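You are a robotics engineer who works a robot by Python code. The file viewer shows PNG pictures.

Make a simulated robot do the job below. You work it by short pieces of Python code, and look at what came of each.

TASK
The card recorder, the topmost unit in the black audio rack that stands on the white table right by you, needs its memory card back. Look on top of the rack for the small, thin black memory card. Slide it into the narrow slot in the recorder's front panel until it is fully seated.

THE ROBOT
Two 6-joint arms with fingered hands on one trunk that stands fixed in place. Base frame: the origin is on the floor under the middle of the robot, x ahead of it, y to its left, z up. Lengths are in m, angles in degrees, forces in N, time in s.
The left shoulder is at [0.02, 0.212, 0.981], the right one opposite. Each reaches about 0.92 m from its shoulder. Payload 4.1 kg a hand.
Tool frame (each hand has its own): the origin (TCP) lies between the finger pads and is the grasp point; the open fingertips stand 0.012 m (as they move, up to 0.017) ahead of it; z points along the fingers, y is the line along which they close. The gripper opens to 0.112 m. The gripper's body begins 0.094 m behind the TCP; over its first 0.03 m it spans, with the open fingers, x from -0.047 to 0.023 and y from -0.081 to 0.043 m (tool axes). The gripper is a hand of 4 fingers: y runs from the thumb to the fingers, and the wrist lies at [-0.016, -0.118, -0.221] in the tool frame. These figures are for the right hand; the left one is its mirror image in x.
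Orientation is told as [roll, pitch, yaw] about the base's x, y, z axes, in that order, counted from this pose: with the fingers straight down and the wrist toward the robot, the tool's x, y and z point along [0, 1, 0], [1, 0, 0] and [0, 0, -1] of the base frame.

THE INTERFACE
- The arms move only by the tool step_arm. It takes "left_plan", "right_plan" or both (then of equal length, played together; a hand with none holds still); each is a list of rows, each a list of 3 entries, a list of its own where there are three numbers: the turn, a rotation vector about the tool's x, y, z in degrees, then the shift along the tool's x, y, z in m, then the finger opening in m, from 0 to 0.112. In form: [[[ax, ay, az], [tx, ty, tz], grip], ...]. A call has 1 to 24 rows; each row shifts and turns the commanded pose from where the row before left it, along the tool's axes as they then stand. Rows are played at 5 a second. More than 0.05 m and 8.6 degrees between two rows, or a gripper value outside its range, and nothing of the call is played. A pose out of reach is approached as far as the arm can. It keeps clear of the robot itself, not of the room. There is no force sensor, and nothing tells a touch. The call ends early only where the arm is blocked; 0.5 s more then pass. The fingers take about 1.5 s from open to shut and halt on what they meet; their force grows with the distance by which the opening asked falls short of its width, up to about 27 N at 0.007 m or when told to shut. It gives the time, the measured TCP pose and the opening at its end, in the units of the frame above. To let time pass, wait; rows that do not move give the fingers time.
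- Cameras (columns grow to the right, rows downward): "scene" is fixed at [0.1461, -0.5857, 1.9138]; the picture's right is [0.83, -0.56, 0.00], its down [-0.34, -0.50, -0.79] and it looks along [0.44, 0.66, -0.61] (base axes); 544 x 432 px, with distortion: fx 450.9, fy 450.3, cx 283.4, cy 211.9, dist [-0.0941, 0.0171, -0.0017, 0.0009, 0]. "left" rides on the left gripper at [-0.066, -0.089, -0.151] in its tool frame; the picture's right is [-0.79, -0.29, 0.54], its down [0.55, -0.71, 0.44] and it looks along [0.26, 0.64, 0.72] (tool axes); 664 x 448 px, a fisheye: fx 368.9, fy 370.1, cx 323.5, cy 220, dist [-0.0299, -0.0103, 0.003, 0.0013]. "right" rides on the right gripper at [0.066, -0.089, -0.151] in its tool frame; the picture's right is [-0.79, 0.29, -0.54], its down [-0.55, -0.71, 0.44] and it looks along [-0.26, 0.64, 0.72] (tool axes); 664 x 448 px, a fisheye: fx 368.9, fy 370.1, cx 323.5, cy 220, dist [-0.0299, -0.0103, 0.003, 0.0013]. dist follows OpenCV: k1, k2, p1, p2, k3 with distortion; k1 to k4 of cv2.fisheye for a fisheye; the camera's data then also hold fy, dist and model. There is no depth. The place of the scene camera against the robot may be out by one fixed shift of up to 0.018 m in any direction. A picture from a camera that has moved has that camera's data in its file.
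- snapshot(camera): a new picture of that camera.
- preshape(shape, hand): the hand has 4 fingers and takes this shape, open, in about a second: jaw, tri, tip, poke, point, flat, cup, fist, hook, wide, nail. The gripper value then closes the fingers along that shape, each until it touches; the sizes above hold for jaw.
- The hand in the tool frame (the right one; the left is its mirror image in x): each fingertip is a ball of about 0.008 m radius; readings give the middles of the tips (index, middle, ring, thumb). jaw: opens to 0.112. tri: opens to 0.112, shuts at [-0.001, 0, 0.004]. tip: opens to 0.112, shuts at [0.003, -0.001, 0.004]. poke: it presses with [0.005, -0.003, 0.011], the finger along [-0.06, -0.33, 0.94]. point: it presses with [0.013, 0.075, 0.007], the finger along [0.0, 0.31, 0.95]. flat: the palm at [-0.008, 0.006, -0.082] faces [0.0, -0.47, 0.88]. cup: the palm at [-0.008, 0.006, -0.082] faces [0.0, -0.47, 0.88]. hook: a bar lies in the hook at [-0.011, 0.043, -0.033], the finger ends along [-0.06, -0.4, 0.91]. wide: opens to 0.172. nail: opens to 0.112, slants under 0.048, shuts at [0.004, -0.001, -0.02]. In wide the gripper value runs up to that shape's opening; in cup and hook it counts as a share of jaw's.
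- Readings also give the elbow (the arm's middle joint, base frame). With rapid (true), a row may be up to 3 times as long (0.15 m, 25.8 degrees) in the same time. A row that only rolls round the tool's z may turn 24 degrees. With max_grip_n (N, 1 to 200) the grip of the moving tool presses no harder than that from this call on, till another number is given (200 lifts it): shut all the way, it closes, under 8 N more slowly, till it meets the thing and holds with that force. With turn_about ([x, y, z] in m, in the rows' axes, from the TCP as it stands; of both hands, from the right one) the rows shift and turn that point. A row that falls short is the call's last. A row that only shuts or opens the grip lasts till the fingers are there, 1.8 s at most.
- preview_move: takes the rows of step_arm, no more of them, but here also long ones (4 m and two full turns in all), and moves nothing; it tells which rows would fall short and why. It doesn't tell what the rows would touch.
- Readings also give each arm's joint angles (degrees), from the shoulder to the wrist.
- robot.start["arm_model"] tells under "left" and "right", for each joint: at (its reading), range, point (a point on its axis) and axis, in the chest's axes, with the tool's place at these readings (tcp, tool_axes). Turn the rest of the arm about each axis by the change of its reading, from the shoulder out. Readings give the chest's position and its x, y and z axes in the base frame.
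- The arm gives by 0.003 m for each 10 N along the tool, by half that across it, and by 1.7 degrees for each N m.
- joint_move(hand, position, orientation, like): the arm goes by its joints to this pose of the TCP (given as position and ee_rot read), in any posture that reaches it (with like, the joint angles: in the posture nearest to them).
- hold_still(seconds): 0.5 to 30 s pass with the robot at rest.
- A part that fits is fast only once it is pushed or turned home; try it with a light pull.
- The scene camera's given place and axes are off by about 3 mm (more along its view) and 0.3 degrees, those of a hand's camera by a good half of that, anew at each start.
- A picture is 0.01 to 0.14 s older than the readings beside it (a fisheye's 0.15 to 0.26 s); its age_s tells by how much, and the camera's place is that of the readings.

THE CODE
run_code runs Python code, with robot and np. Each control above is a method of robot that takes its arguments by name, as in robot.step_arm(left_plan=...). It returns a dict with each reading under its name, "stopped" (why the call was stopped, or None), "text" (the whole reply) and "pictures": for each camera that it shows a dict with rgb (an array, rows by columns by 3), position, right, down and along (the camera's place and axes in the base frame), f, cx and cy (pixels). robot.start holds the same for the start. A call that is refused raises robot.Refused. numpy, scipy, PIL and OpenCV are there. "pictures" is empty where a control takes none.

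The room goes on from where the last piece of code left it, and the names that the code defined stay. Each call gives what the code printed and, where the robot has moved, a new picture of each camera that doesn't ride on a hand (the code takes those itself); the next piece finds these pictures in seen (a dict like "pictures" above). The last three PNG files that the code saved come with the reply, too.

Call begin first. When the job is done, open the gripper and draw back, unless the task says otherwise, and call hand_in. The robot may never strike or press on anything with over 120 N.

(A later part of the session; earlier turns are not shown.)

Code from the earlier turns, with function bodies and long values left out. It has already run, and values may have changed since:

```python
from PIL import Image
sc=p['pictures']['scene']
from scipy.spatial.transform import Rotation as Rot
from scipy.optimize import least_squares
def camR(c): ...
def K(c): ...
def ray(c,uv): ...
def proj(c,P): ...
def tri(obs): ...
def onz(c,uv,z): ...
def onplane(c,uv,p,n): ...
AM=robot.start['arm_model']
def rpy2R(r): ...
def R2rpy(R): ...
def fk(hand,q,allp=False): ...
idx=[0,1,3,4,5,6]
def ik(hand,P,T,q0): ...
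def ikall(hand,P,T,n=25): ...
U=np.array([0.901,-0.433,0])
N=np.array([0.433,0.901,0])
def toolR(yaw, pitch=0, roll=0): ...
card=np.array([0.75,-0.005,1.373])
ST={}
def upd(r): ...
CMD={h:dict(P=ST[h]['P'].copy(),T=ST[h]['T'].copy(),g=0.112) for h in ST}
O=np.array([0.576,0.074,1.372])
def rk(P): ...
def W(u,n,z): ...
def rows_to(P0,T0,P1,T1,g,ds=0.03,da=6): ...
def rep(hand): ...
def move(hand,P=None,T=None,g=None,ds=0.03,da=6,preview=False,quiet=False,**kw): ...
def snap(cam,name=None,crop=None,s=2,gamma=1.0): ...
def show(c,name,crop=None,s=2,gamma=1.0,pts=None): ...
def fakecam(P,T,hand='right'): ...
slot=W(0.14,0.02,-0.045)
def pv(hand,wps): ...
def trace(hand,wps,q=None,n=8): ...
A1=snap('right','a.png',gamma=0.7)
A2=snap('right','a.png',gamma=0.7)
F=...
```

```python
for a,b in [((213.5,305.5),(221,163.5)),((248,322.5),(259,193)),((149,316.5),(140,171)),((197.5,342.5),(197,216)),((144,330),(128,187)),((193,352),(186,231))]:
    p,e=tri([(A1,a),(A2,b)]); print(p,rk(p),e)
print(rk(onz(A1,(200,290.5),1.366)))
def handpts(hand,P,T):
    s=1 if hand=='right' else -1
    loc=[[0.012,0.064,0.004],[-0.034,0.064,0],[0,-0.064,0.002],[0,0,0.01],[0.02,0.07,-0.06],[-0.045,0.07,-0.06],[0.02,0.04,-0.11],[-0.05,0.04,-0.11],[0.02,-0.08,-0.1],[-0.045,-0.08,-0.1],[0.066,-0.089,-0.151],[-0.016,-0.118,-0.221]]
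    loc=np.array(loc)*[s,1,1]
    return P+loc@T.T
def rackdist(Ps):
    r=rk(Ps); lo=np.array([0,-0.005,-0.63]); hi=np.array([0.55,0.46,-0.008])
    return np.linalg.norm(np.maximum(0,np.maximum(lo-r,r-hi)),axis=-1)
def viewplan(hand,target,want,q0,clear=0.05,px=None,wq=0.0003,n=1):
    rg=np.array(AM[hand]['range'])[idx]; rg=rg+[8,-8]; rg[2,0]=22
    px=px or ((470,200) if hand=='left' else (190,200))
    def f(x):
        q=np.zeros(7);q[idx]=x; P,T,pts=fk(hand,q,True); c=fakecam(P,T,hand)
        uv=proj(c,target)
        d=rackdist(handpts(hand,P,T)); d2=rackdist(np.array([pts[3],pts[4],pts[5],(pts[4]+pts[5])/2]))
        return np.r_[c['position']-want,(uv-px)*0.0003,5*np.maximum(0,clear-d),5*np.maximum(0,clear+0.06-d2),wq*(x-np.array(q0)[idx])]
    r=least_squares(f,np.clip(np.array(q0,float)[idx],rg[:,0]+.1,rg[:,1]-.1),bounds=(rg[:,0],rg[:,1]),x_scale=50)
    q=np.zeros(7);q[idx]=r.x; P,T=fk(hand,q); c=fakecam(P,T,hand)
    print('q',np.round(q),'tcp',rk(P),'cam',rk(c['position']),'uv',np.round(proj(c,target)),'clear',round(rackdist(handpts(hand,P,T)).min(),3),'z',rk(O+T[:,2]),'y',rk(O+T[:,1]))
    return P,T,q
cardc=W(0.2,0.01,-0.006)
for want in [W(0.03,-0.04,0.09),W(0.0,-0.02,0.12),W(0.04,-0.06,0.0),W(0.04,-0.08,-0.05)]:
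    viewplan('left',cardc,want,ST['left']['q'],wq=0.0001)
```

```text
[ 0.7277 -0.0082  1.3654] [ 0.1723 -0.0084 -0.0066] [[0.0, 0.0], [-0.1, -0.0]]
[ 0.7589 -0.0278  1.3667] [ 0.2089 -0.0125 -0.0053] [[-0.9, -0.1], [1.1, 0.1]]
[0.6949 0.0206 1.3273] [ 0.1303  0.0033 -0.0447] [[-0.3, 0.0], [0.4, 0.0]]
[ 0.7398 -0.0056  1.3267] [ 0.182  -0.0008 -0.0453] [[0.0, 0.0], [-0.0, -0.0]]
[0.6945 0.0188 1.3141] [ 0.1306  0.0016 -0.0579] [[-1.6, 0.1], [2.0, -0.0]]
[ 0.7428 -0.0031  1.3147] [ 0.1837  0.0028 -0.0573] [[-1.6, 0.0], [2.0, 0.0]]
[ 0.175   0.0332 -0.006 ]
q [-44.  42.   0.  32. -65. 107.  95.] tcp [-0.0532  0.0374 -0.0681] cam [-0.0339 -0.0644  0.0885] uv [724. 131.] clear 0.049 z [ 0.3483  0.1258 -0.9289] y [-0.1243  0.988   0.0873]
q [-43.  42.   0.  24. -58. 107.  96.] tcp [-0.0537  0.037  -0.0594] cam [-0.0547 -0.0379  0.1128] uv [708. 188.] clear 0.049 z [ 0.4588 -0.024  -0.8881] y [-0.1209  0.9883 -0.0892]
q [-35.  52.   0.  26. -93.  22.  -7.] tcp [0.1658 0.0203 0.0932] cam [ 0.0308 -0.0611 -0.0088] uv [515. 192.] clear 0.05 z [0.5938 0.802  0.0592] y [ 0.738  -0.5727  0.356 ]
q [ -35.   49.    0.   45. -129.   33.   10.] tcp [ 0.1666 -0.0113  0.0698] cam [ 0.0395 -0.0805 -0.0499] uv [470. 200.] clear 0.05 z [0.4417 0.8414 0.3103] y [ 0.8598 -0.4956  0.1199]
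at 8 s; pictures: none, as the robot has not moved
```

```python
rs=np.random.RandomState(1)
for want in [W(0.03,-0.03,0.10),W(0.06,-0.03,0.0)]:
    print('want',rk(want))
    for i in range(7):
        q0=np.array([-30,45,0,45,rs.uniform(-120,120),rs.uniform(-60,90),rs.uniform(-150,150)])
        viewplan('left',cardc,want,q0,wq=0.00002,px=(480,260))
```

```text
want [ 0.03 -0.03  0.1 ]
q [ -44.   49.    0.   30.  -42.   50. -164.] tcp [ 0.1719 -0.0842  0.0093] cam [-0.002  -0.0382  0.063 ] uv [456. 177.] clear 0.05 z [0.9617 0.0267 0.2716] y [ 0.2636  0.164  -0.9505]
q [ -44.   49.    0.   30.  -42.   50. -164.] tcp [ 0.1719 -0.0842  0.0093] cam [-0.002  -0.0382  0.063 ] uv [456. 177.] clear 0.05 z [0.9617 0.0267 0.2716] y [ 0.2637  0.164  -0.9505]
q [-30.  46.   0.  26. -81.  25.  56.] tcp [0.134  0.0929 0.1005] cam [ 0.0057 -0.043   0.0826] uv [590. 363.] clear 0.049 z [ 0.828   0.386  -0.4061] y [0.3518 0.2055 0.9132]
q [-41.  50.   0.  23. -40.  35. 154.] tcp [ 0.1745 -0.0884  0.0898] cam [-0.0019 -0.0412  0.1335] uv [232. 107.] clear 0.048 z [ 0.8504 -0.3733  0.37  ] y [ 0.5255  0.6147 -0.5878]
q [ -40.   42.    0.   63. -108.  102. -164.] tcp [-0.0109  0.0737  0.038 ] cam [-0.0622 -0.0998  0.0879] uv [357. 595.] clear 0.048 z [0.6445 0.7386 0.1962] y [-0.7156  0.6733 -0.1842]
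q [-31.  45.   0.  22. 156. -33. -46.] tcp [ 0.1651 -0.0937  0.0856] cam [-0.0135 -0.0536  0.1272] uv [235. 113.] clear 0.047 z [ 0.8501 -0.3734  0.3704] y [ 0.5239  0.6617 -0.5358]
q [-30.  46.   0.  26. -81.  25.  56.] tcp [0.134  0.0929 0.1005] cam [ 0.0057 -0.043   0.0827] uv [590. 364.] clear 0.049 z [ 0.8281  0.3858 -0.406 ] y [0.3515 0.206  0.9132]
want [ 0.06 -0.03  0.  ]
q [-33.  54.   0.  22. 141. -38.   8.] tcp [ 0.2229 -0.0874 -0.0406] cam [ 0.0406 -0.0541 -0.0108] uv [528. 203.] clear 0.049 z [0.9085 0.0586 0.413 ] y [ 0.3886  0.2397 -0.8896]
q [ -38.   44.    0.   30.   54.  -16. -164.] tcp [ 0.1455 -0.0094  0.1202] cam [ 0.038  -0.0606 -0.0249] uv [593. 188.] clear 0.05 z [0.5777 0.7338 0.3565] y [ 0.6162 -0.6787  0.3988]
q [-36.  54.   0.  26. -85.  14. -34.] tcp [ 0.192  -0.0251  0.0903] cam [ 0.0433 -0.0545 -0.0205] uv [530. 225.] clear 0.049 z [0.6706 0.684  0.286 ] y [ 0.7017 -0.71    0.0527]
q [ -31.   44.    0.   56. -132.   43.  163.] tcp [ 0.1832 -0.0082  0.042 ] cam [ 0.0417 -0.1311  0.0519] uv [297. 369.] clear 0.046 z [ 0.9909  0.083  -0.1022] y [-0.0002  0.7771  0.6291]
q [-36.  54.   0.  26. -84.  14. -35.] tcp [ 0.1921 -0.0255  0.0902] cam [ 0.0433 -0.0544 -0.0206] uv [530. 225.] clear 0.049 z [0.6715 0.6829 0.2866] y [ 0.7012 -0.7107  0.0505]
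q [ -38.   44.    0.   30.   54.  -16. -164.] tcp [ 0.1455 -0.0095  0.1202] cam [ 0.038  -0.0606 -0.025 ] uv [593. 188.] clear 0.05 z [0.5777 0.7335 0.3574] y [ 0.6165 -0.6791  0.3977]
q [-30.  49.   0.  22. 156.  -8.  84.] tcp [ 0.1775 -0.0351  0.0949] cam [ 0.0368 -0.0544 -0.0278] uv [547. 218.] clear 0.049 z [0.6655 0.6485 0.3688] y [ 0.6767 -0.7327  0.0674]
at 8 s; pictures: none, as the robot has not moved
```

```python
for uv in [(351.3,173.8),(370.3,172),(374.8,181),(355.3,182.3),(277,189),(511,170)]: print(rk(onz(sc,uv,1.362)))
qL=np.array([-30,44,0,30,-81,28,56.]); PL,TL=fk('left',qL); c=fakecam(PL,TL,'left'); print(rk(PL),rk(c['position']),proj(c,cardc),rackdist(handpts('left',PL,TL)))
PLa=W(-0.16,0.07,0.08)
trace('left',[(PLa,TL),(PL,TL)],n=6)
pv('left',[(PLa,TL),(PL,TL)])
```

```text
[ 0.1742  0.0538 -0.01  ]
[ 0.2195  0.0552 -0.01  ]
[ 0.2184  0.0176 -0.01  ]
[ 0.1739  0.0186 -0.01  ]
[-0.0009  0.0172 -0.01  ]
[ 0.5549  0.0186 -0.01  ]
[0.1286 0.0946 0.091 ] [ 0.0021 -0.0438  0.0822] [586.7778 339.8165] [0.1545 0.1549 0.0411 0.0944 0.1892 0.1872 0.1851 0.183  0.0737 0.0718 0.0983 0.1383]
[-40.  -9.   0. 106. -48.  61.  48.] 0.0
[-42. -11.   0. 107. -58.  57.  54.] 0.0
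[-43. -13.   0. 108. -69.  52.  60.] 0.0
[-42. -14.   0. 109. -81.  46.  69.] 0.0
[-38. -13.   0. 109. -97.  40.  80.] 0.0
[ -33.  -12.    0.  107. -116.   34.   96.] 0.0
-
[ -30.   -5.    0.  101. -120.   32.  100.] 0.0
[ -28.    2.    0.   94. -121.   31.  102.] 0.0
[ -27.    9.    0.   86. -120.   29.  101.] 0.0
[ -27.   18.    0.   75. -117.   28.   97.] 0.0
[ -27.   27.    0.   61. -109.   27.   88.] 0.0
[-30.  44.   0.  30. -81.  28.  56.] 0.0
-
4 left hand would fall short: row 4 (row 4: the arm is stretched; short by 0.003 m and 0.0 degrees; another posture of the arm reaches the last pose)
left fingertips at the last pose, as now bent (base frame): [[0.765, 0.093, 1.518], [0.765, 0.116, 1.519], [0.761, 0.139, 1.52], [0.706, 0.1, 1.406]]
at 8 s; pictures: scene
```

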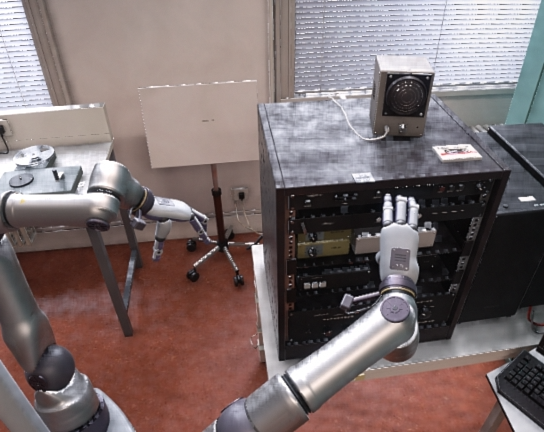

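```python
move('left',PLa,TL)
move('left',PL-0.02*U,TL)
r=upd(robot.hold_still(seconds=0.6)); rep('left')
B1=snap('left','b.png',gamma=0.8)
uv=proj(B1,cardc); print(uv)
show(B1,'b2.png',(uv[0]-70,uv[1]-60,min(664,uv[0]+70),min(448,uv[1]+80)),8,0.8)
```

```text
left P [0.4628 0.2049 1.452 ] rk [-0.1587  0.0689  0.08  ] err mm [ 0.7 -1.4 -0. ] rot err [-0.09  0.03  0.02] g 0.1115 q [ -33.   -12.2    0.   107.2 -115.7   34.3   95.9]
left P [0.7128 0.1103 1.4642] rk [0.1075 0.0919 0.0922] err mm [-2.2 -2.   1.2] rot err [-0.15  0.13 -0.17] g 0.1115 q [-28.4  34.5   0.   48.5 -97.7  26.3  75.4]
left P [0.713  0.1103 1.4645] rk [0.1077 0.092  0.0925] err mm [-2.  -2.   1.5] rot err [-0.05  0.04  0.01] g 0.1115 q [-28.4  34.4   0.   48.6 -98.3  26.3  75.9]
[585.9062 324.9447]
at 13 s; pictures: scene, b.png, b2.png
```

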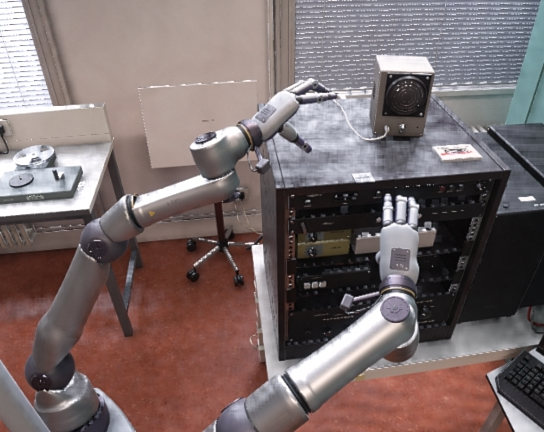

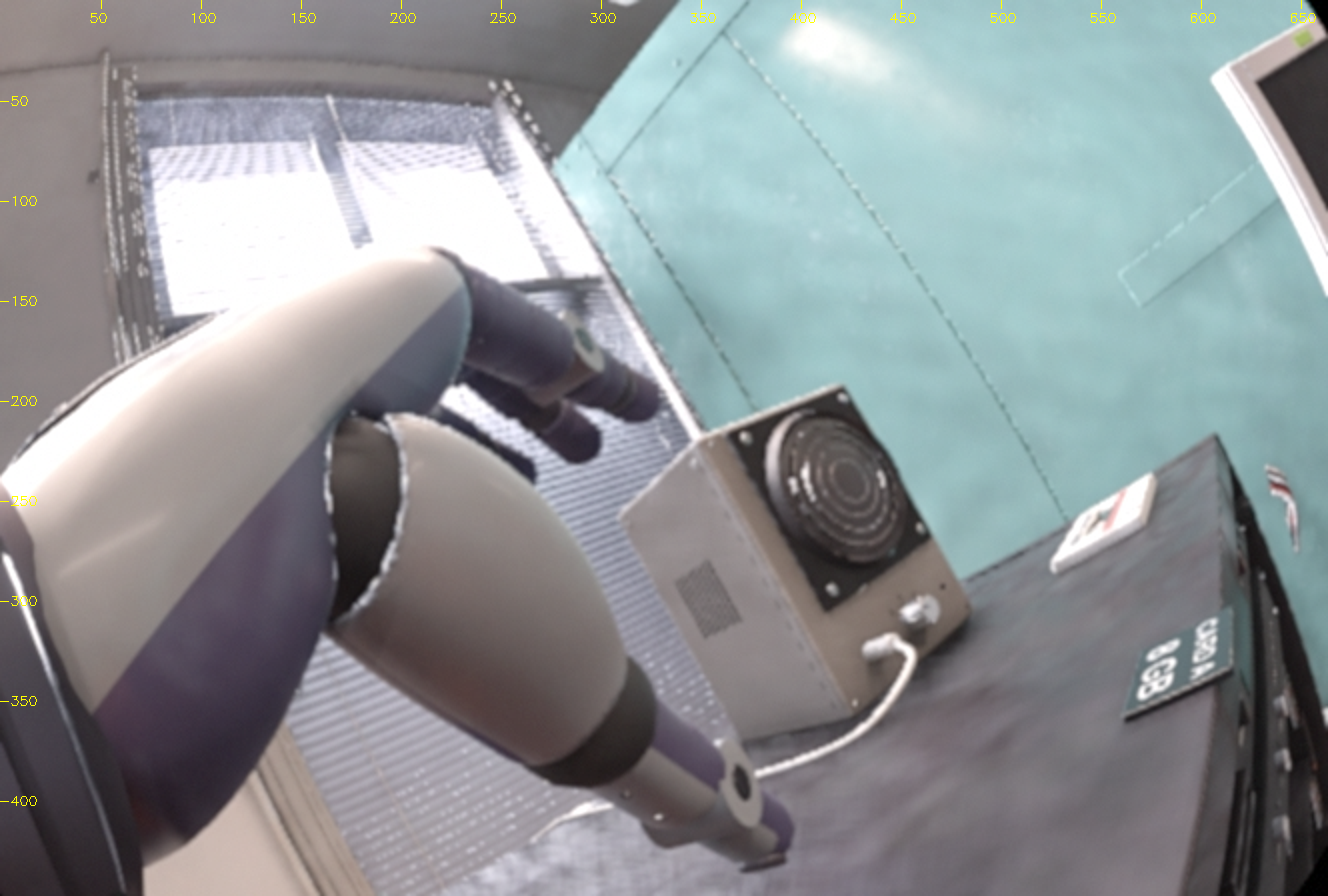

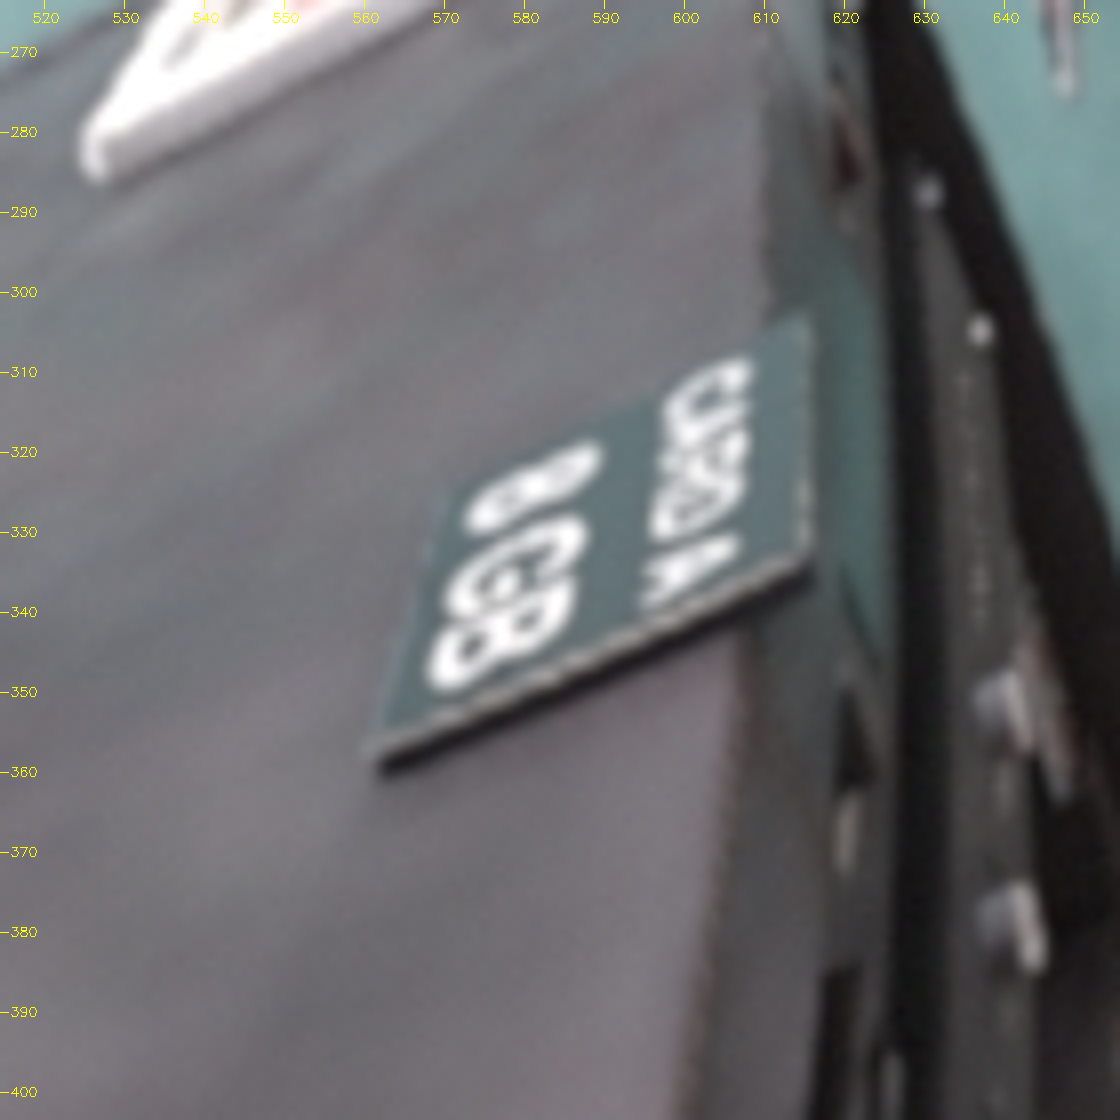

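```python
ims=[]
for sh in ('poke','point','tip','tri'):
    r=upd(robot.preshape(shape=sh,hand='right')); print(sh,r['right_opening'],r['right_fingertips'])
    if sh in ('tip','tri'):
        for g in (0.03,0.012,0.0):
            r=move('right',g=g,quiet=True); r=upd(robot.hold_still(seconds=0.5)); print('  ',g,r['right_opening'],r['right_fingertips'])
            if g==0.012: c=snap('right'); s_=snap('scene')
    else: c=snap('right'); s_=snap('scene')
    a=(255*(c['rgb']/255.)**0.7).astype(np.uint8)
    b=np.array(Image.fromarray(s_['rgb']).crop((330,180,470,320)).resize((448,448),Image.BICUBIC))
    ims.append(np.hstack([a,b]))
Image.fromarray(np.vstack(ims[:2])).save('a.png');Image.fromarray(np.vstack(ims[2:])).save('b.png')
rep('right')
```

```text
poke 0.0001 [[0.0059, 0.0057, 0.0053], [-0.0108, -0.0135, -0.0304], [-0.0275, -0.0171, -0.036], [0.0126, 0.0004, -0.0427]]
point 0.0001 [[0.0124, 0.0734, -0.0017], [-0.0115, -0.0225, -0.0422], [-0.027, -0.0255, -0.0489], [0.0207, 0.0356, -0.0295]]
tip 0.1094 [[0.0118, 0.0626, 0.0039], [-0.0108, -0.0171, -0.0359], [-0.0268, -0.0222, -0.0475], [0.0016, -0.0615, 0.0021]]
   0.03 0.0294 [[0.0079, 0.0219, 0.0055], [-0.0112, -0.0153, -0.0351], [-0.027, -0.0209, -0.0447], [-0.0001, -0.0229, 0.003]]
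   0.012 0.0099 [[0.0073, 0.0128, 0.0048], [-0.0112, -0.0153, -0.0351], [-0.0273, -0.0211, -0.0463], [-0.0001, -0.0153, 0.0035]]
   0.0 0.0 [[0.0053, -0.0002, 0.0029], [-0.0115, -0.0155, -0.0363], [-0.0271, -0.0233, -0.0544], [-0.0012, -0.0066, 0.003]]
tri 0.1017 [[0.0117, 0.0609, 0.004], [-0.0108, 0.0528, 0.0053], [-0.026, -0.0222, -0.0461], [-0.0004, -0.0596, 0.0036]]
   0.03 0.0303 [[0.0079, 0.0227, 0.0035], [-0.0115, 0.0223, 0.0041], [-0.0273, -0.0209, -0.0449], [-0.0014, -0.0239, 0.0039]]
   0.012 0.0102 [[0.0062, 0.0137, 0.0037], [-0.0111, 0.0141, 0.0031], [-0.0272, -0.0201, -0.0448], [-0.0003, -0.015, 0.0032]]
   0.0 0.0001 [[0.0057, 0.0059, 0.0054], [-0.0103, 0.0015, 0.0029], [-0.0273, -0.0243, -0.0555], [-0.0001, -0.0022, 0.0019]]
right P [ 0.7298 -0.1204  1.3121] rk [ 0.2227 -0.1086 -0.0599] err mm [ 3.2 -0.   0.1] rot err [ 0.02 -0.12  0.01] g 0.0001 q [ -3.2  40.3   0.   33.   73.8  46.  -81. ]
at 31 s; pictures: scene, a.png, b.png
```

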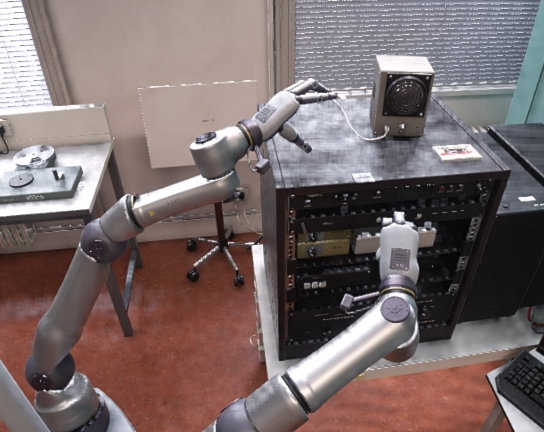

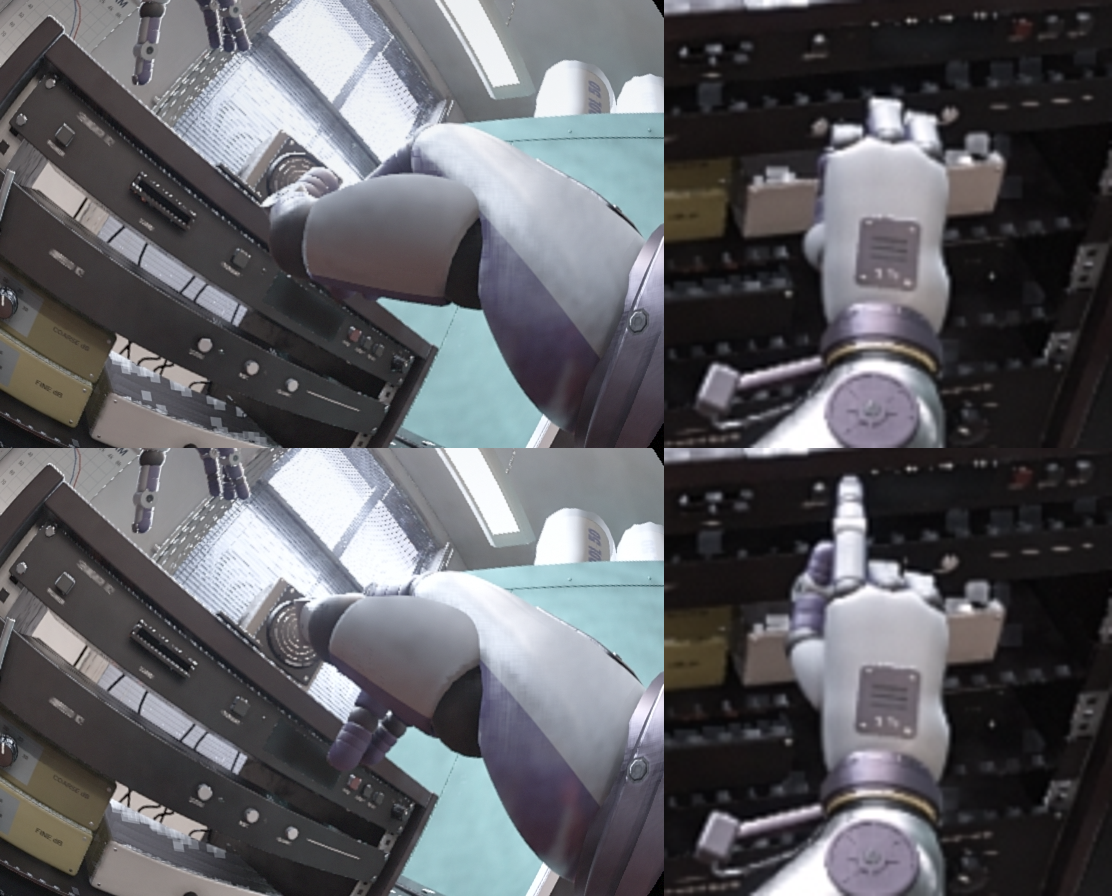

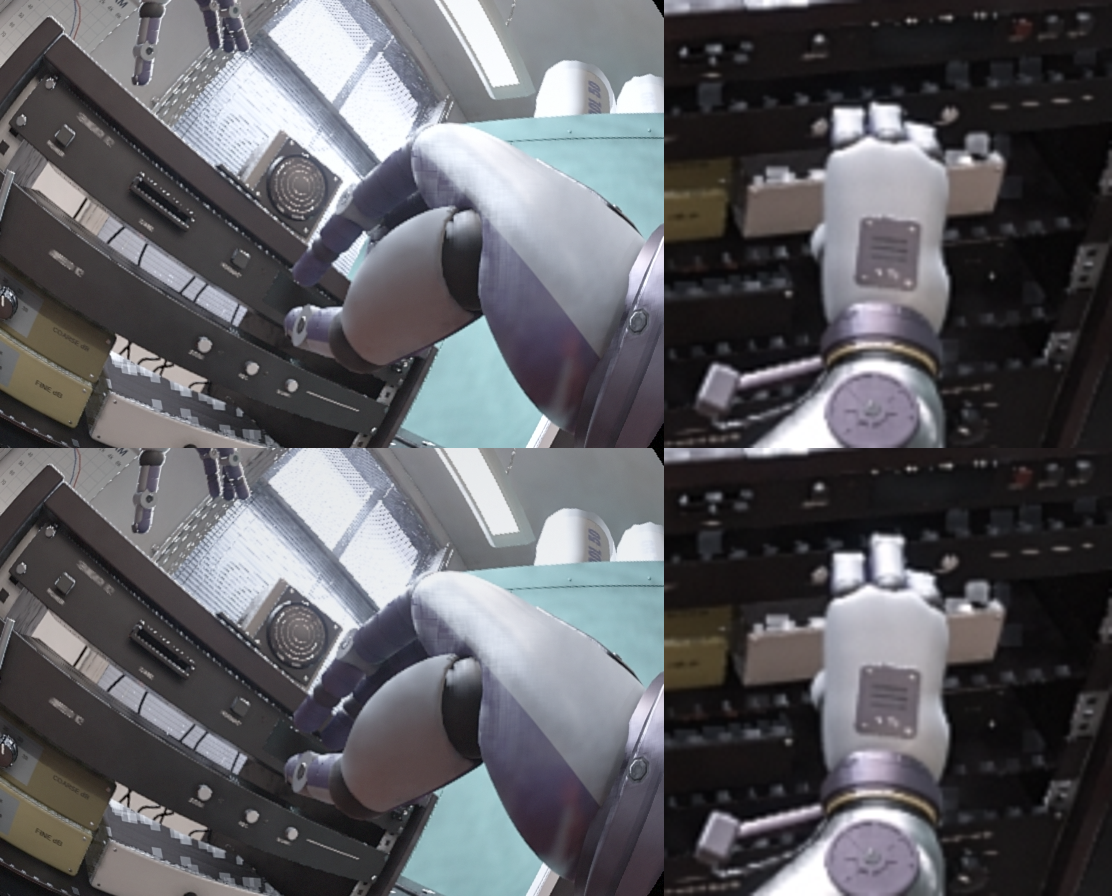

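```python
move('right',g=0.03,quiet=True)
tests={'drag':(W(0.196,0.011,0.003),[(35,10),(40,10),(30,15),(45,5)]),'pinch':(W(0.198,-0.019,-0.007),[(50,0),(55,0),(60,0),(64.3,0),(64.3,-4)]),'ins0':(W(0.158,-0.04,-0.051),[(55,0),(60,0),(64.3,0)]),'ins':(W(0.158,-0.011,-0.051),[(55,0),(60,0),(64.3,0)])}
for k,(P,l) in tests.items():
    for yaw,pit in l:
        T=toolR(yaw,pit)
        qa,ea=ik('right',P,T,[-10,45,0,40,100,40,-105]); qb,eb=ik('right',P,T,[-17,50,0,51,-47,-48,36])
        print(k,yaw,pit,np.round(qa),round(ea,4),'|',np.round(qb),round(eb,4))
for yaw in (45,50,55,60):
    print(yaw); pv('right',[(W(0.198,-0.06,-0.007),toolR(yaw,0)),(W(0.198,-0.019,-0.007),toolR(yaw,0))])
```

```text
drag 35 10 [ -17.   47.    0.   27.   91.   24. -101.] 0.0 | [-21.  44.   0.  55. -40. -30.  24.] 0.0
drag 40 10 [-16.  52.   0.  17.  79.  29. -86.] 0.0 | [-19.  46.   0.  51. -53. -34.  38.] 0.0
drag 30 15 [-21.  45.   0.  30.  74.  14. -88.] 0.0 | [-25.  42.   0.  54. -31. -20.  14.] 0.0
drag 45 5 [-14.  60.   0.   2.  80.  36. -80.] 0.0009 | [-16.  51.   0.  45. -56. -41.  45.] 0.0
pinch 50 0 [ -8.  57.   0.  11.  99.  45. -94.] 0.0 | [-12.  51.   0.  48. -55. -53.  46.] 0.0
pinch 55 0 [ -8.  62.   0.   2.  94.  47. -84.] 0.0085 | [-10.  58.   0.  33. -64. -54.  61.] 0.0
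pinch 60 0 [ -7.  62.   0.   2.  95.  50. -82.] 0.0192 | [ -9.  63.   0.  24. -68. -55.  70.] 0.009
pinch 64.3 0 [ -7.  62.   0.   2.  96.  51. -80.] 0.0285 | [ -9.  63.   0.  24. -69. -57.  73.] 0.0184
pinch 64.3 -4 [ -6.  63.   0.   2. 102.  52. -85.] 0.027 | [ -9.  64.   0.  23. -64. -58.  69.] 0.0172
ins0 55 0 [  -4.   45.    0.   45.  114.   59. -115.] 0.0 | [-11.  43.   0.  72. -52. -66.  38.] 0.0
ins0 60 0 [  -4.   49.    0.   36.  109.   61. -106.] 0.0 | [ -9.  46.   0.  65. -58. -68.  46.] 0.0
ins0 64.3 0 [ -3.  54.   0.  26. 106.  63. -97.] 0.0 | [ -8.  49.   0.  58. -62. -70.  53.] 0.0
ins 55 0 [  -7.   49.    0.   39.  113.   56. -114.] 0.0 | [-13.  46.   0.  66. -52. -63.  38.] 0.0
ins 60 0 [  -6.   54.    0.   29.  108.   58. -103.] 0.0 | [-11.  50.   0.  59. -57. -65.  47.] 0.0
ins 64.3 0 [ -6.  60.   0.  14. 103.  60. -91.] 0.0 | [-10.  54.   0.  51. -62. -67.  55.] 0.0
45
2 every row is in reach
right fingertips at the last pose, as now bent (base frame): [[0.744, -0.021, 1.387], [0.758, -0.034, 1.387], [0.734, -0.081, 1.342], [0.749, -0.027, 1.34]]
50
2 every row is in reach
right fingertips at the last pose, as now bent (base frame): [[0.744, -0.021, 1.387], [0.758, -0.033, 1.387], [0.738, -0.082, 1.342], [0.749, -0.027, 1.34]]
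55
2 right hand would fall short: row 2 (row 2: joint 3 at its end (1 is at the shoulder); short by 0.031 m and 0.0 degrees; another posture of the arm reaches the last pose)
right fingertips at the last pose, as now bent (base frame): [[0.743, -0.021, 1.387], [0.758, -0.032, 1.387], [0.743, -0.082, 1.342], [0.749, -0.027, 1.34]]
60
2 right hand would fall short: row 1, 2 (row 1: joint 3 at its end (1 is at the shoulder); short by 0.02 m and 7.0 degrees; no clear posture reaches the last pose from here; it does with the tool turned by [0.0, 0.0, -30.0] degrees about the base axes)
right fingertips at the last pose, as now bent (base frame): [[0.742, -0.022, 1.387], [0.759, -0.031, 1.387], [0.747, -0.082, 1.342], [0.748, -0.026, 1.34]]
at 34 s; pictures: scene
```

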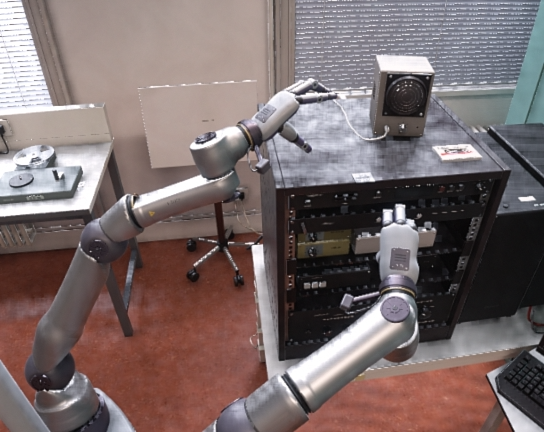

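```python
def jac(hand,q):
    P,T=fk(hand,q); J=[]
    for i in idx:
        d=np.array(q,float); d[i]+=0.01; p,t=fk(hand,d)
        J.append(np.r_[p-P,Rot.from_matrix(t@T.T).as_rotvec()]/np.radians(0.01))
    return np.array(J).T
qs=[ST['right']['q'],np.array([-18,15,0,75,20,35,-35.]),np.array([-20,10,0,90,-20,15,5.]),np.array([-18,12,0,92,-35,-25,20.]),np.array([-16,28,0,78,-45,-35,30.])]
path=[]
for a,b in zip(qs[:-1],qs[1:]):
    for f in np.linspace(0,1,7)[1:]:
        q=a*(1-f)+b*f; P,T=fk('right',q); path.append((q,P,T))
        print(np.round(q),rk(P),np.round(R2rpy(T)),round(np.linalg.det(jac('right',q)),4),round(rackdist(handpts('right',P,T)).min(),3))
```

```text
[ -6.  36.   0.  40.  65.  44. -73.] [ 0.2008 -0.1074 -0.0794] [  6. -61.  40.] 0.0245 0.066
[ -8.  32.   0.  47.  56.  42. -66.] [ 0.1782 -0.1114 -0.0965] [  9. -53.  37.] 0.026 0.065
[-11.  28.   0.  54.  47.  40. -58.] [ 0.1552 -0.1201 -0.1119] [ 10. -47.  36.] 0.0266 0.07
[-13.  23.   0.  61.  38.  39. -50.] [ 0.1325 -0.1327 -0.1253] [ 10. -41.  35.] 0.0263 0.079
[-16.  19.   0.  68.  29.  37. -43.] [ 0.1104 -0.1481 -0.1367] [  9. -36.  34.] 0.0253 0.091
[-18.  15.   0.  75.  20.  35. -35.] [ 0.0892 -0.1652 -0.1458] [  8. -32.  33.] 0.0236 0.106
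[-18.  14.   0.  78.  13.  32. -28.] [ 0.1003 -0.1763 -0.1498] [  7. -31.  29.] 0.0214 0.118
[-19.  13.   0.  80.   7.  28. -22.] [ 0.1102 -0.1859 -0.1507] [  7. -30.  26.] 0.0191 0.129
[-19.  12.   0.  82.   0.  25. -15.] [ 0.1185 -0.1936 -0.1487] [  6. -31.  23.] 0.0167 0.138
[-19.  12.   0.  85.  -7.  22.  -8.] [ 0.1248 -0.1991 -0.1442] [  5. -32.  21.] 0.0143 0.145
[-20.  11.   0.  88. -13.  18.  -2.] [ 0.1287 -0.2021 -0.1378] [  5. -33.  19.] 0.0118 0.15
[-20.  10.   0.  90. -20.  15.   5.] [ 0.1298 -0.2024 -0.1299] [  4. -35.  18.] 0.0094 0.151
[-20.  10.   0.  90. -22.   8.   8.] [ 0.1401 -0.1943 -0.1075] [  5. -41.  17.] 0.0048 0.146
[-19.  11.   0.  91. -25.   2.  10.] [ 0.1467 -0.1866 -0.0843] [  6. -47.  17.] 0.0001 0.141
[-19.  11.   0.  91. -28.  -5.  12.] [ 0.1494 -0.1792 -0.0607] [  7. -53.  17.] -0.0046 0.137
[-19.  11.   0.  91. -30. -12.  15.] [ 0.1483 -0.1722 -0.0372] [  8. -59.  18.] -0.0093 0.136
[-18.  12.   0.  92. -32. -18.  17.] [ 0.1434 -0.1658 -0.0142] [  9. -64.  19.] -0.0139 0.141
[-18.  12.   0.  92. -35. -25.  20.] [ 0.1348 -0.1601  0.0079] [ 10. -70.  20.] -0.0184 0.148
[-18.  15.   0.  90. -37. -27.  22.] [ 0.1429 -0.1464  0.0078] [ 10. -71.  21.] -0.0201 0.134
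[-17.  17.   0.  87. -38. -28.  23.] [ 0.1504 -0.1326  0.0066] [ 10. -72.  22.] -0.0218 0.12
[-17.  20.   0.  85. -40. -30.  25.] [ 0.1573 -0.1188  0.0044] [ 10. -72.  23.] -0.0234 0.106
[-17.  23.   0.  83. -42. -32.  27.] [ 0.1635 -0.1051  0.0012] [ 10. -73.  24.] -0.0249 0.092
[-16.  25.   0.  80. -43. -33.  28.] [ 0.1691 -0.0915 -0.0031] [ 10. -74.  26.] -0.0263 0.078
[-16.  28.   0.  78. -45. -35.  30.] [ 0.1741 -0.078  -0.0085] [ 10. -75.  27.] -0.0275 0.064
at 34 s; pictures: none, as the robot has not moved
```

```python
def playpath(hand,pl,preview=False,g=None,**kw):
    c=CMD[hand]; P0,T0=c['P'],c['T']; rows=[]; g=c['g'] if g is None else g
    for P,T in pl:
        rows+=rows_to(P0,T0,P,T,g,0.04,8); P0,T0=P,T
    if preview: print(len(rows),robot.preview_move(**{hand+'_plan':rows})['text']); return
    r=upd(robot.step_arm(**{hand+'_plan':rows},**kw))
    if r['stopped']: print('STOPPED',r['text']); CMD[hand]=dict(P=ST[hand]['P'].copy(),T=ST[hand]['T'].copy(),g=g)
    else: CMD[hand]=dict(P=P0.copy(),T=T0.copy(),g=g)
    rep(hand)
pl=[(P-0.015*N,T) for q,P,T in path]
playpath('right',pl[:6]); playpath('right',[(P,T) for q,P,T in path[6:12]])
playpath('right',[(P,T) for q,P,T in path[12:19]],preview=True)
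```

```text
right P [ 0.5787 -0.1292  1.2273] rk [ 0.0904 -0.1819 -0.1447] err mm [ 0.4 -2.1  1.1] rot err [ 0.11  0.28 -0.06] g 0.0301 q [-16.2  13.7   0.   75.1  21.7  36.7 -36.8]
right P [ 0.6036 -0.1639  1.2399] rk [ 0.1279 -0.2024 -0.1321] err mm [-1.8  0.8 -2.2] rot err [0.19 0.23 0.07] g 0.0301 q [-19.9   9.8   0.   90.3 -19.3  15.    4.6]
7 every row is in reach
right fingertips at the last pose, as now bent (base frame): [[0.649, -0.109, 1.4], [0.658, -0.125, 1.399], [0.612, -0.169, 1.372], [0.637, -0.122, 1.355]]
at 37 s; pictures: scene
```

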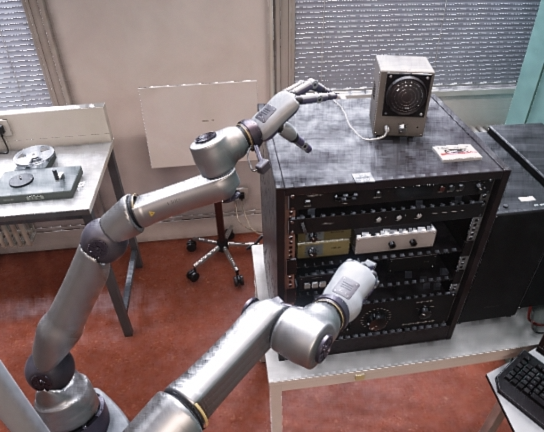

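```python
playpath('right',[(P,T) for q,P,T in path[12:19]])
for yaw in (50,55,57):
    print(yaw); pv('right',[(W(0.19,-0.06,-0.007),toolR(yaw,0)),(W(0.19,-0.019,-0.007),toolR(yaw,0)),(W(0.19,-0.05,0),toolR(yaw,0)),(W(0.158,-0.05,-0.051),toolR(yaw,0)),(W(0.158,-0.011,-0.051),toolR(yaw,0))])
pv('right',[(W(0.158,-0.05,-0.051),toolR(64,0)),(W(0.158,-0.005,-0.051),toolR(64,0))]);
```

```text
right P [ 0.6417 -0.1205  1.379 ] rk [ 0.1434 -0.1468  0.007 ] err mm [ 0.3 -0.6 -0.8] rot err [-0.2   0.26  0.1 ] g 0.0301 q [-17.2  14.6   0.   89.9 -37.8 -26.8  22.7]
50
5 every row is in reach
right fingertips at the last pose, as now bent (base frame): [[0.711, 0.004, 1.343], [0.726, -0.009, 1.343], [0.706, -0.057, 1.298], [0.716, -0.002, 1.296]]
55
5 every row is in reach
right fingertips at the last pose, as now bent (base frame): [[0.71, 0.003, 1.343], [0.726, -0.008, 1.343], [0.71, -0.058, 1.298], [0.716, -0.002, 1.296]]
57
5 every row is in reach
right fingertips at the last pose, as now bent (base frame): [[0.71, 0.003, 1.343], [0.726, -0.007, 1.343], [0.712, -0.058, 1.298], [0.716, -0.002, 1.296]]
2 every row is in reach
right fingertips at the last pose, as now bent (base frame): [[0.712, 0.008, 1.343], [0.729, 0.0, 1.343], [0.721, -0.052, 1.298], [0.718, 0.004, 1.296]]
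at 39 s; pictures: scene
```

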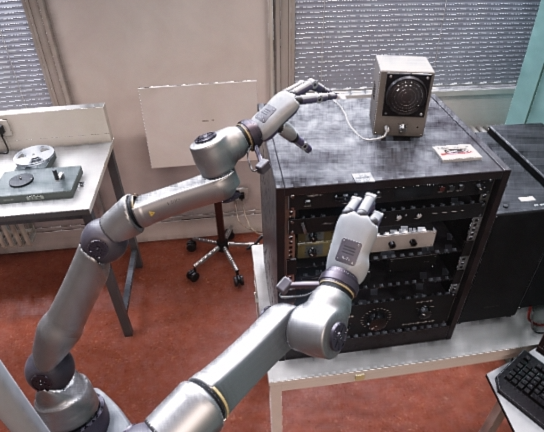

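```python
V={'A1':A1,'A2':A2,'B1':B1}; VP={}
def avgsnap(cam,n=3):
    cs=[robot.snapshot(camera=cam)['pictures'][cam] for i in range(n)]
    c=dict(cs[0]); c['rgb']=np.mean([x['rgb'].astype(float) for x in cs],0).round().astype(np.uint8); c['hand']=cam
    return c
def settle(t=0.6): return upd(robot.hold_still(seconds=t))
for nm,(u,n,z,yaw,pit,roll) in {'A3':(0.19,-0.07,0.04,25,25,0),'A4':(0.25,-0.05,0.0,30,10,0),'A5':(0.20,-0.045,0.0,52,0,0),'A6':(0.16,-0.055,-0.05,55,0,0)}.items():
    P=W(u,n,z);T=toolR(yaw,pit,roll); q,e=ik('right',P,T,ST['right']['q']); print(nm,np.round(q),e)
    if e>1e-3 or q[5]>-8: continue
    move('right',P,T); settle(); V[nm]=avgsnap('right'); VP[nm]=dict(ST['right'])
a=robot.snapshot(camera='right')['pictures']['right'];b=robot.snapshot(camera='right')['pictures']['right']
print(np.std(a['rgb'].astype(float)-b['rgb']),a['position']-b['position'])
ims=[(255*(V[k]['rgb']/255.)**0.7).astype(np.uint8) for k in ('A3','A4','A5','A6') if k in V]
while len(ims)<4: ims.append(ims[0]*0)
Image.fromarray(np.vstack([np.hstack(ims[:2]),np.hstack(ims[2:])])).save('a.png')
```

```text
A3 [-23.  31.   0.  60. -51.  -5.  33.] 1.736325779815761e-11
A4 [-15.  43.   0.  53. -43. -31.  27.] 5.383172558718225e-10
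right P [ 0.7816 -0.0805  1.3684] rk [ 0.2521 -0.0502 -0.0036] err mm [ 2.  -1.2 -3.6] rot err [-0.01  0.45  0.18] g 0.0301 q [-15.   43.5   0.   52.9 -44.1 -30.5  28.2]
A5 [-10.  49.   0.  49. -58. -56.  51.] 1.4773717683062664e-08
right P [ 0.7386 -0.0529  1.3704] rk [ 0.2015 -0.0439 -0.0016] err mm [ 1.9  0.2 -1.6] rot err [-0.16  0.25 -0.  ] g 0.0301 q [ -9.7  49.7   0.   47.8 -58.8 -55.3  51.8]
A6 [ -9.  41.   0.  73. -53. -67.  39.] 8.576409356358798e-11
right P [ 0.6961 -0.0453  1.3221] rk [ 0.1599 -0.0555 -0.0499] err mm [-0.2 -0.5  0.1] rot err [ 0.04  0.2  -0.1 ] g 0.0301 q [ -9.4  41.1   0.   73.4 -52.9 -66.7  38.6]
7.221621720372665 [0. 0. 0.]
at 45 s; pictures: scene, a.png
```

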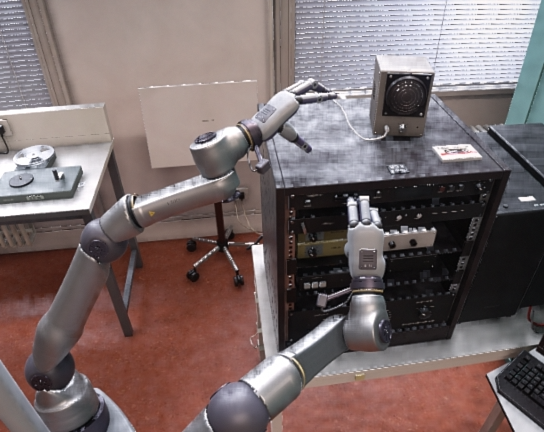

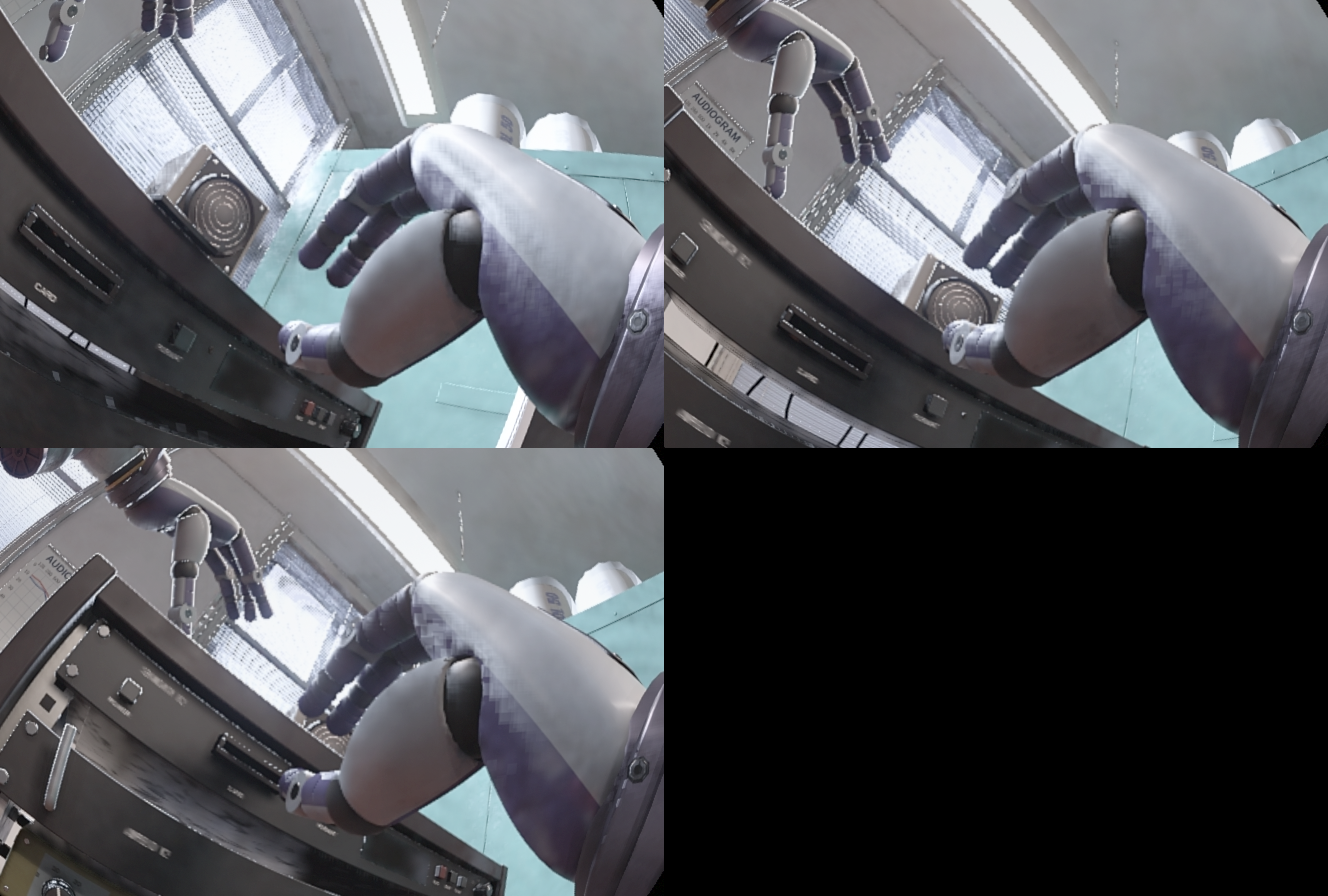

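```python
S2=avgsnap('scene'); show(S2,'a.png',(340,130,470,210),9,0.8)
B2=avgsnap('left'); show(B2,'b.png',(510,240,650,380),8,0.8)
print(rk(onz(S2,(398,169),1.362)))
rep('left');rep('right')
```

```text
[ 0.2875  0.0589 -0.01  ]
left P [0.713  0.1105 1.4645] rk [0.1076 0.0922 0.0925] err mm [-2.  -1.8  1.5] rot err [-0.15  0.13  0.03] g 0.1115 q [-28.3  34.4   0.   48.6 -98.4  26.3  76. ]
right P [ 0.6958 -0.0452  1.3226] rk [ 0.1596 -0.0555 -0.0494] err mm [-0.5 -0.4  0.6] rot err [-0.11  0.28  0.  ] g 0.0301 q [ -9.4  41.    0.   73.3 -53.1 -66.6  38.8]
at 45 s; pictures: a.png, b.png
```

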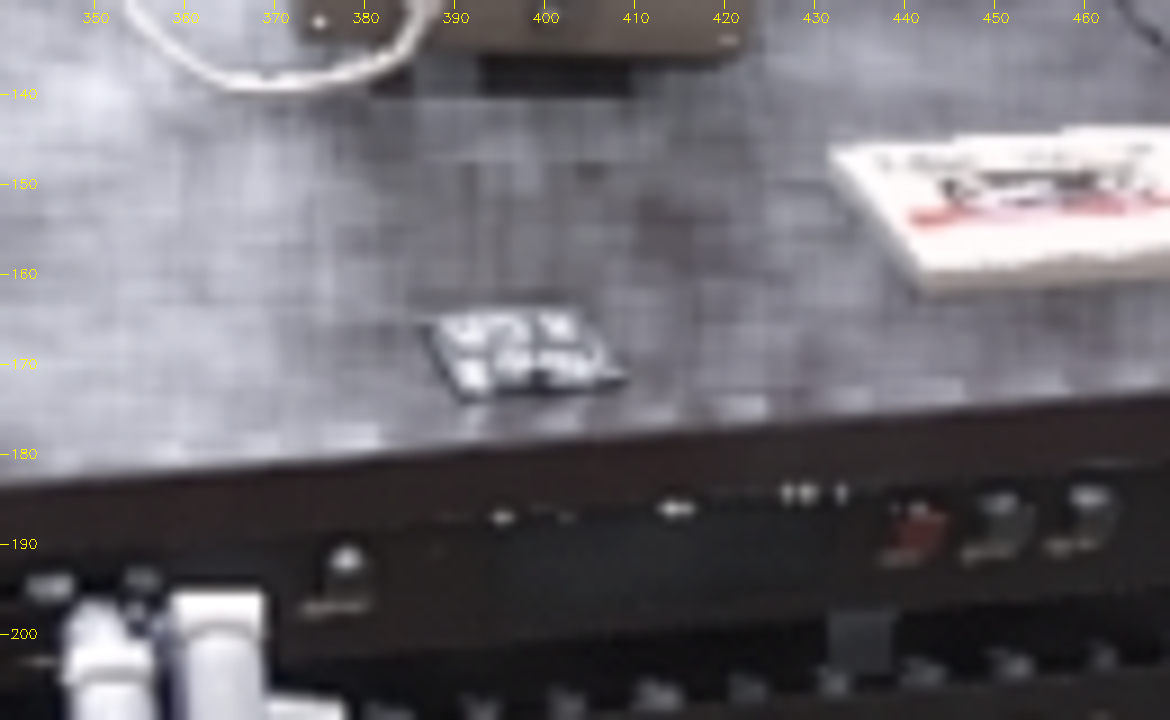

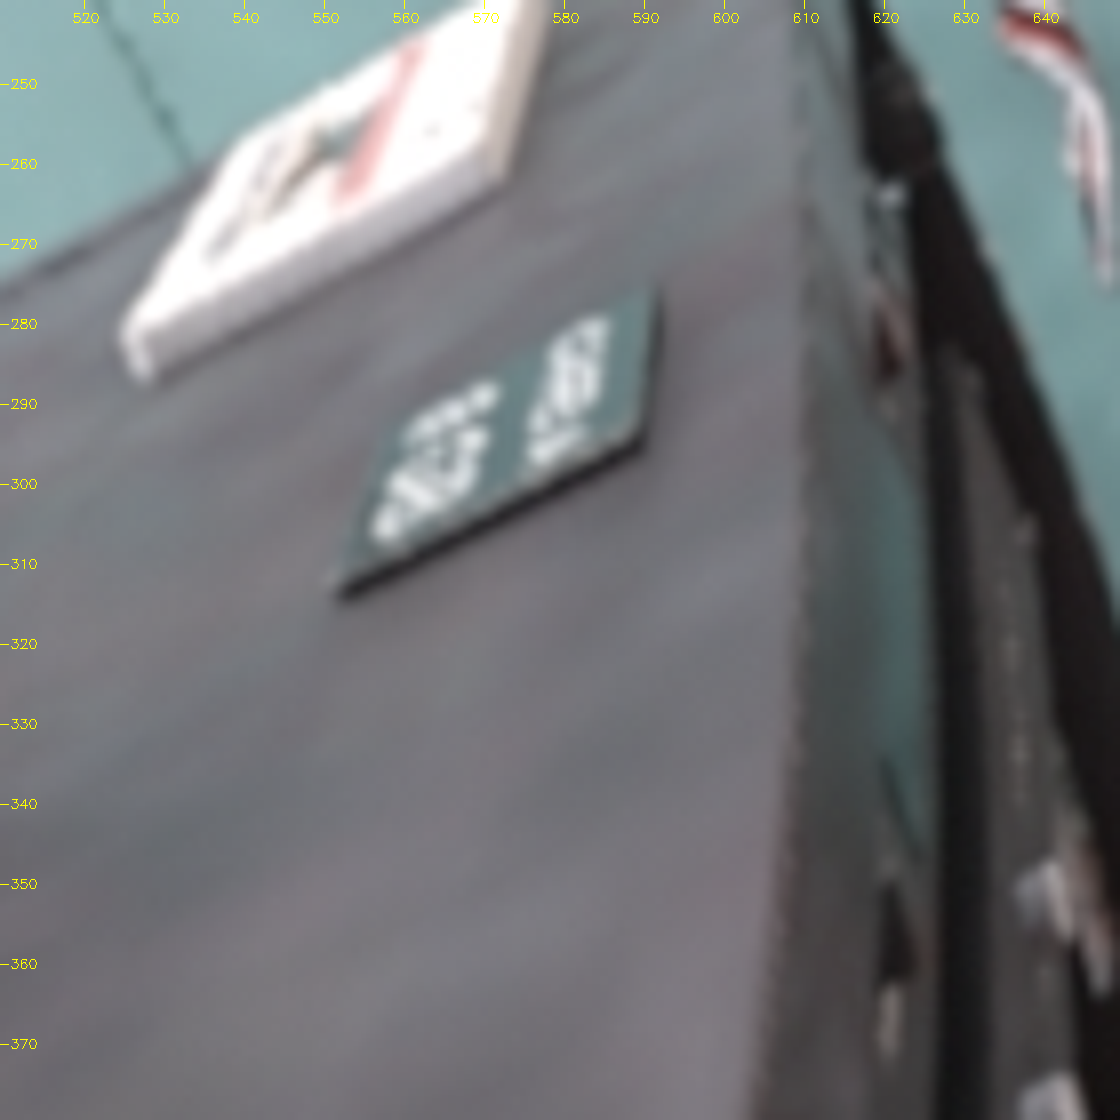

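```python
for uv in [(551,311.5),(589.5,292.5),(591.5,275),(559,289.5)]: print('new',rk(onz(B2,uv,1.366)))
for uv in [(561,357),(615.5,331.5),(615.5,302),(571,324.5)]: print('old',rk(onz(B1,uv,1.366)))
for uv in [(609.5,300),(609,320),(606,360),(600,400)]: print('edge',rk(onz(B1,uv,1.363)))
move('right',W(0.16,-0.14,-0.02),toolR(35,10))
SH={}; ims=[]
for sh in ('hook','cup','flat'):
    r=upd(robot.preshape(shape=sh,hand='right')); r=settle(0.5); print(sh,r['right_opening'],r['right_fingertips']); SH[sh]=np.array(r['right_fingertips'])
    c=snap('right'); s_=snap('scene')
    a=(255*(c['rgb']/255.)**0.7).astype(np.uint8)
    b=np.array(Image.fromarray(s_['rgb']).crop((290,160,450,320)).resize((448,448),Image.BICUBIC))
    ims.append(np.hstack([a,b]))
    if sh!='flat':
        for g in (0.08,0.05,0.02):
            r=move('right',g=g,quiet=True); r=settle(0.5); print('  ',g,r['right_opening'],r['right_fingertips']); SH[sh,g]=np.array(r['right_fingertips'])
Image.fromarray(np.vstack(ims)).save('a.png')
```

```text
new [ 0.2598  0.0481 -0.006 ]
new [ 0.2574  0.0114 -0.006 ]
new [ 0.2992  0.0116 -0.006 ]
new [ 0.3101  0.0482 -0.006 ]
old [ 0.1704  0.0235 -0.006 ]
old [ 0.1707 -0.012  -0.006 ]
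old [ 0.2117 -0.012  -0.006 ]
old [ 0.2126  0.0228 -0.006 ]
edge [ 0.2287 -0.006  -0.009 ]
edge [ 0.197 -0.006 -0.009]
edge [ 0.1503 -0.0058 -0.009 ]
edge [ 0.1172 -0.0053 -0.009 ]
right P [ 0.6607 -0.1231  1.3514] rk [ 0.1617 -0.1409 -0.0206] err mm [ 1.2 -1.7 -0.6] rot err [0.2  0.02 0.08] g 0.0301 q [-11.3  20.7   0.   92.4 -40.6 -47.6  21.5]
hook 0.0398 [[0.0109, 0.0458, -0.0077], [-0.0111, 0.0515, -0.0004], [-0.0326, 0.0444, -0.0059], [0.0545, 0.0532, -0.0462]]
   0.08 0.0288 [[0.0092, 0.0259, -0.0116], [-0.0108, 0.0281, -0.0048], [-0.0313, 0.0232, -0.0104], [0.0537, 0.0531, -0.0465]]
   0.05 0.0176 [[0.0076, 0.0104, -0.0209], [-0.0104, 0.0106, -0.0147], [-0.0295, 0.0065, -0.0201], [0.0545, 0.0532, -0.0452]]
   0.02 0.0072 [[0.0062, -0.005, -0.033], [-0.0106, -0.0048, -0.0291], [-0.0277, -0.0084, -0.0334], [0.0545, 0.0532, -0.0452]]
cup 0.0584 [[0.0167, 0.1091, -0.0319], [-0.0113, 0.1219, -0.0275], [-0.0391, 0.1118, -0.0314], [0.0593, 0.0435, -0.0388]]
   0.08 0.0419 [[0.016, 0.102, -0.0233], [-0.011, 0.1132, -0.0167], [-0.0382, 0.1026, -0.0206], [0.0593, 0.0435, -0.0388]]
   0.05 0.0268 [[0.0153, 0.0926, -0.0137], [-0.0107, 0.1033, -0.0078], [-0.0364, 0.0956, -0.0123], [0.0587, 0.0452, -0.0378]]
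   0.02 0.0109 [[0.0139, 0.079, -0.0051], [-0.0109, 0.0874, 0.0029], [-0.036, 0.0792, -0.0041], [0.0592, 0.0442, -0.0383]]
flat 0.0 [[0.0164, 0.1078, -0.0289], [-0.0108, 0.1186, -0.0228], [-0.0388, 0.1086, -0.0284], [0.0479, 0.0615, -0.0516]]
at 60 s; pictures: scene, a.png
```

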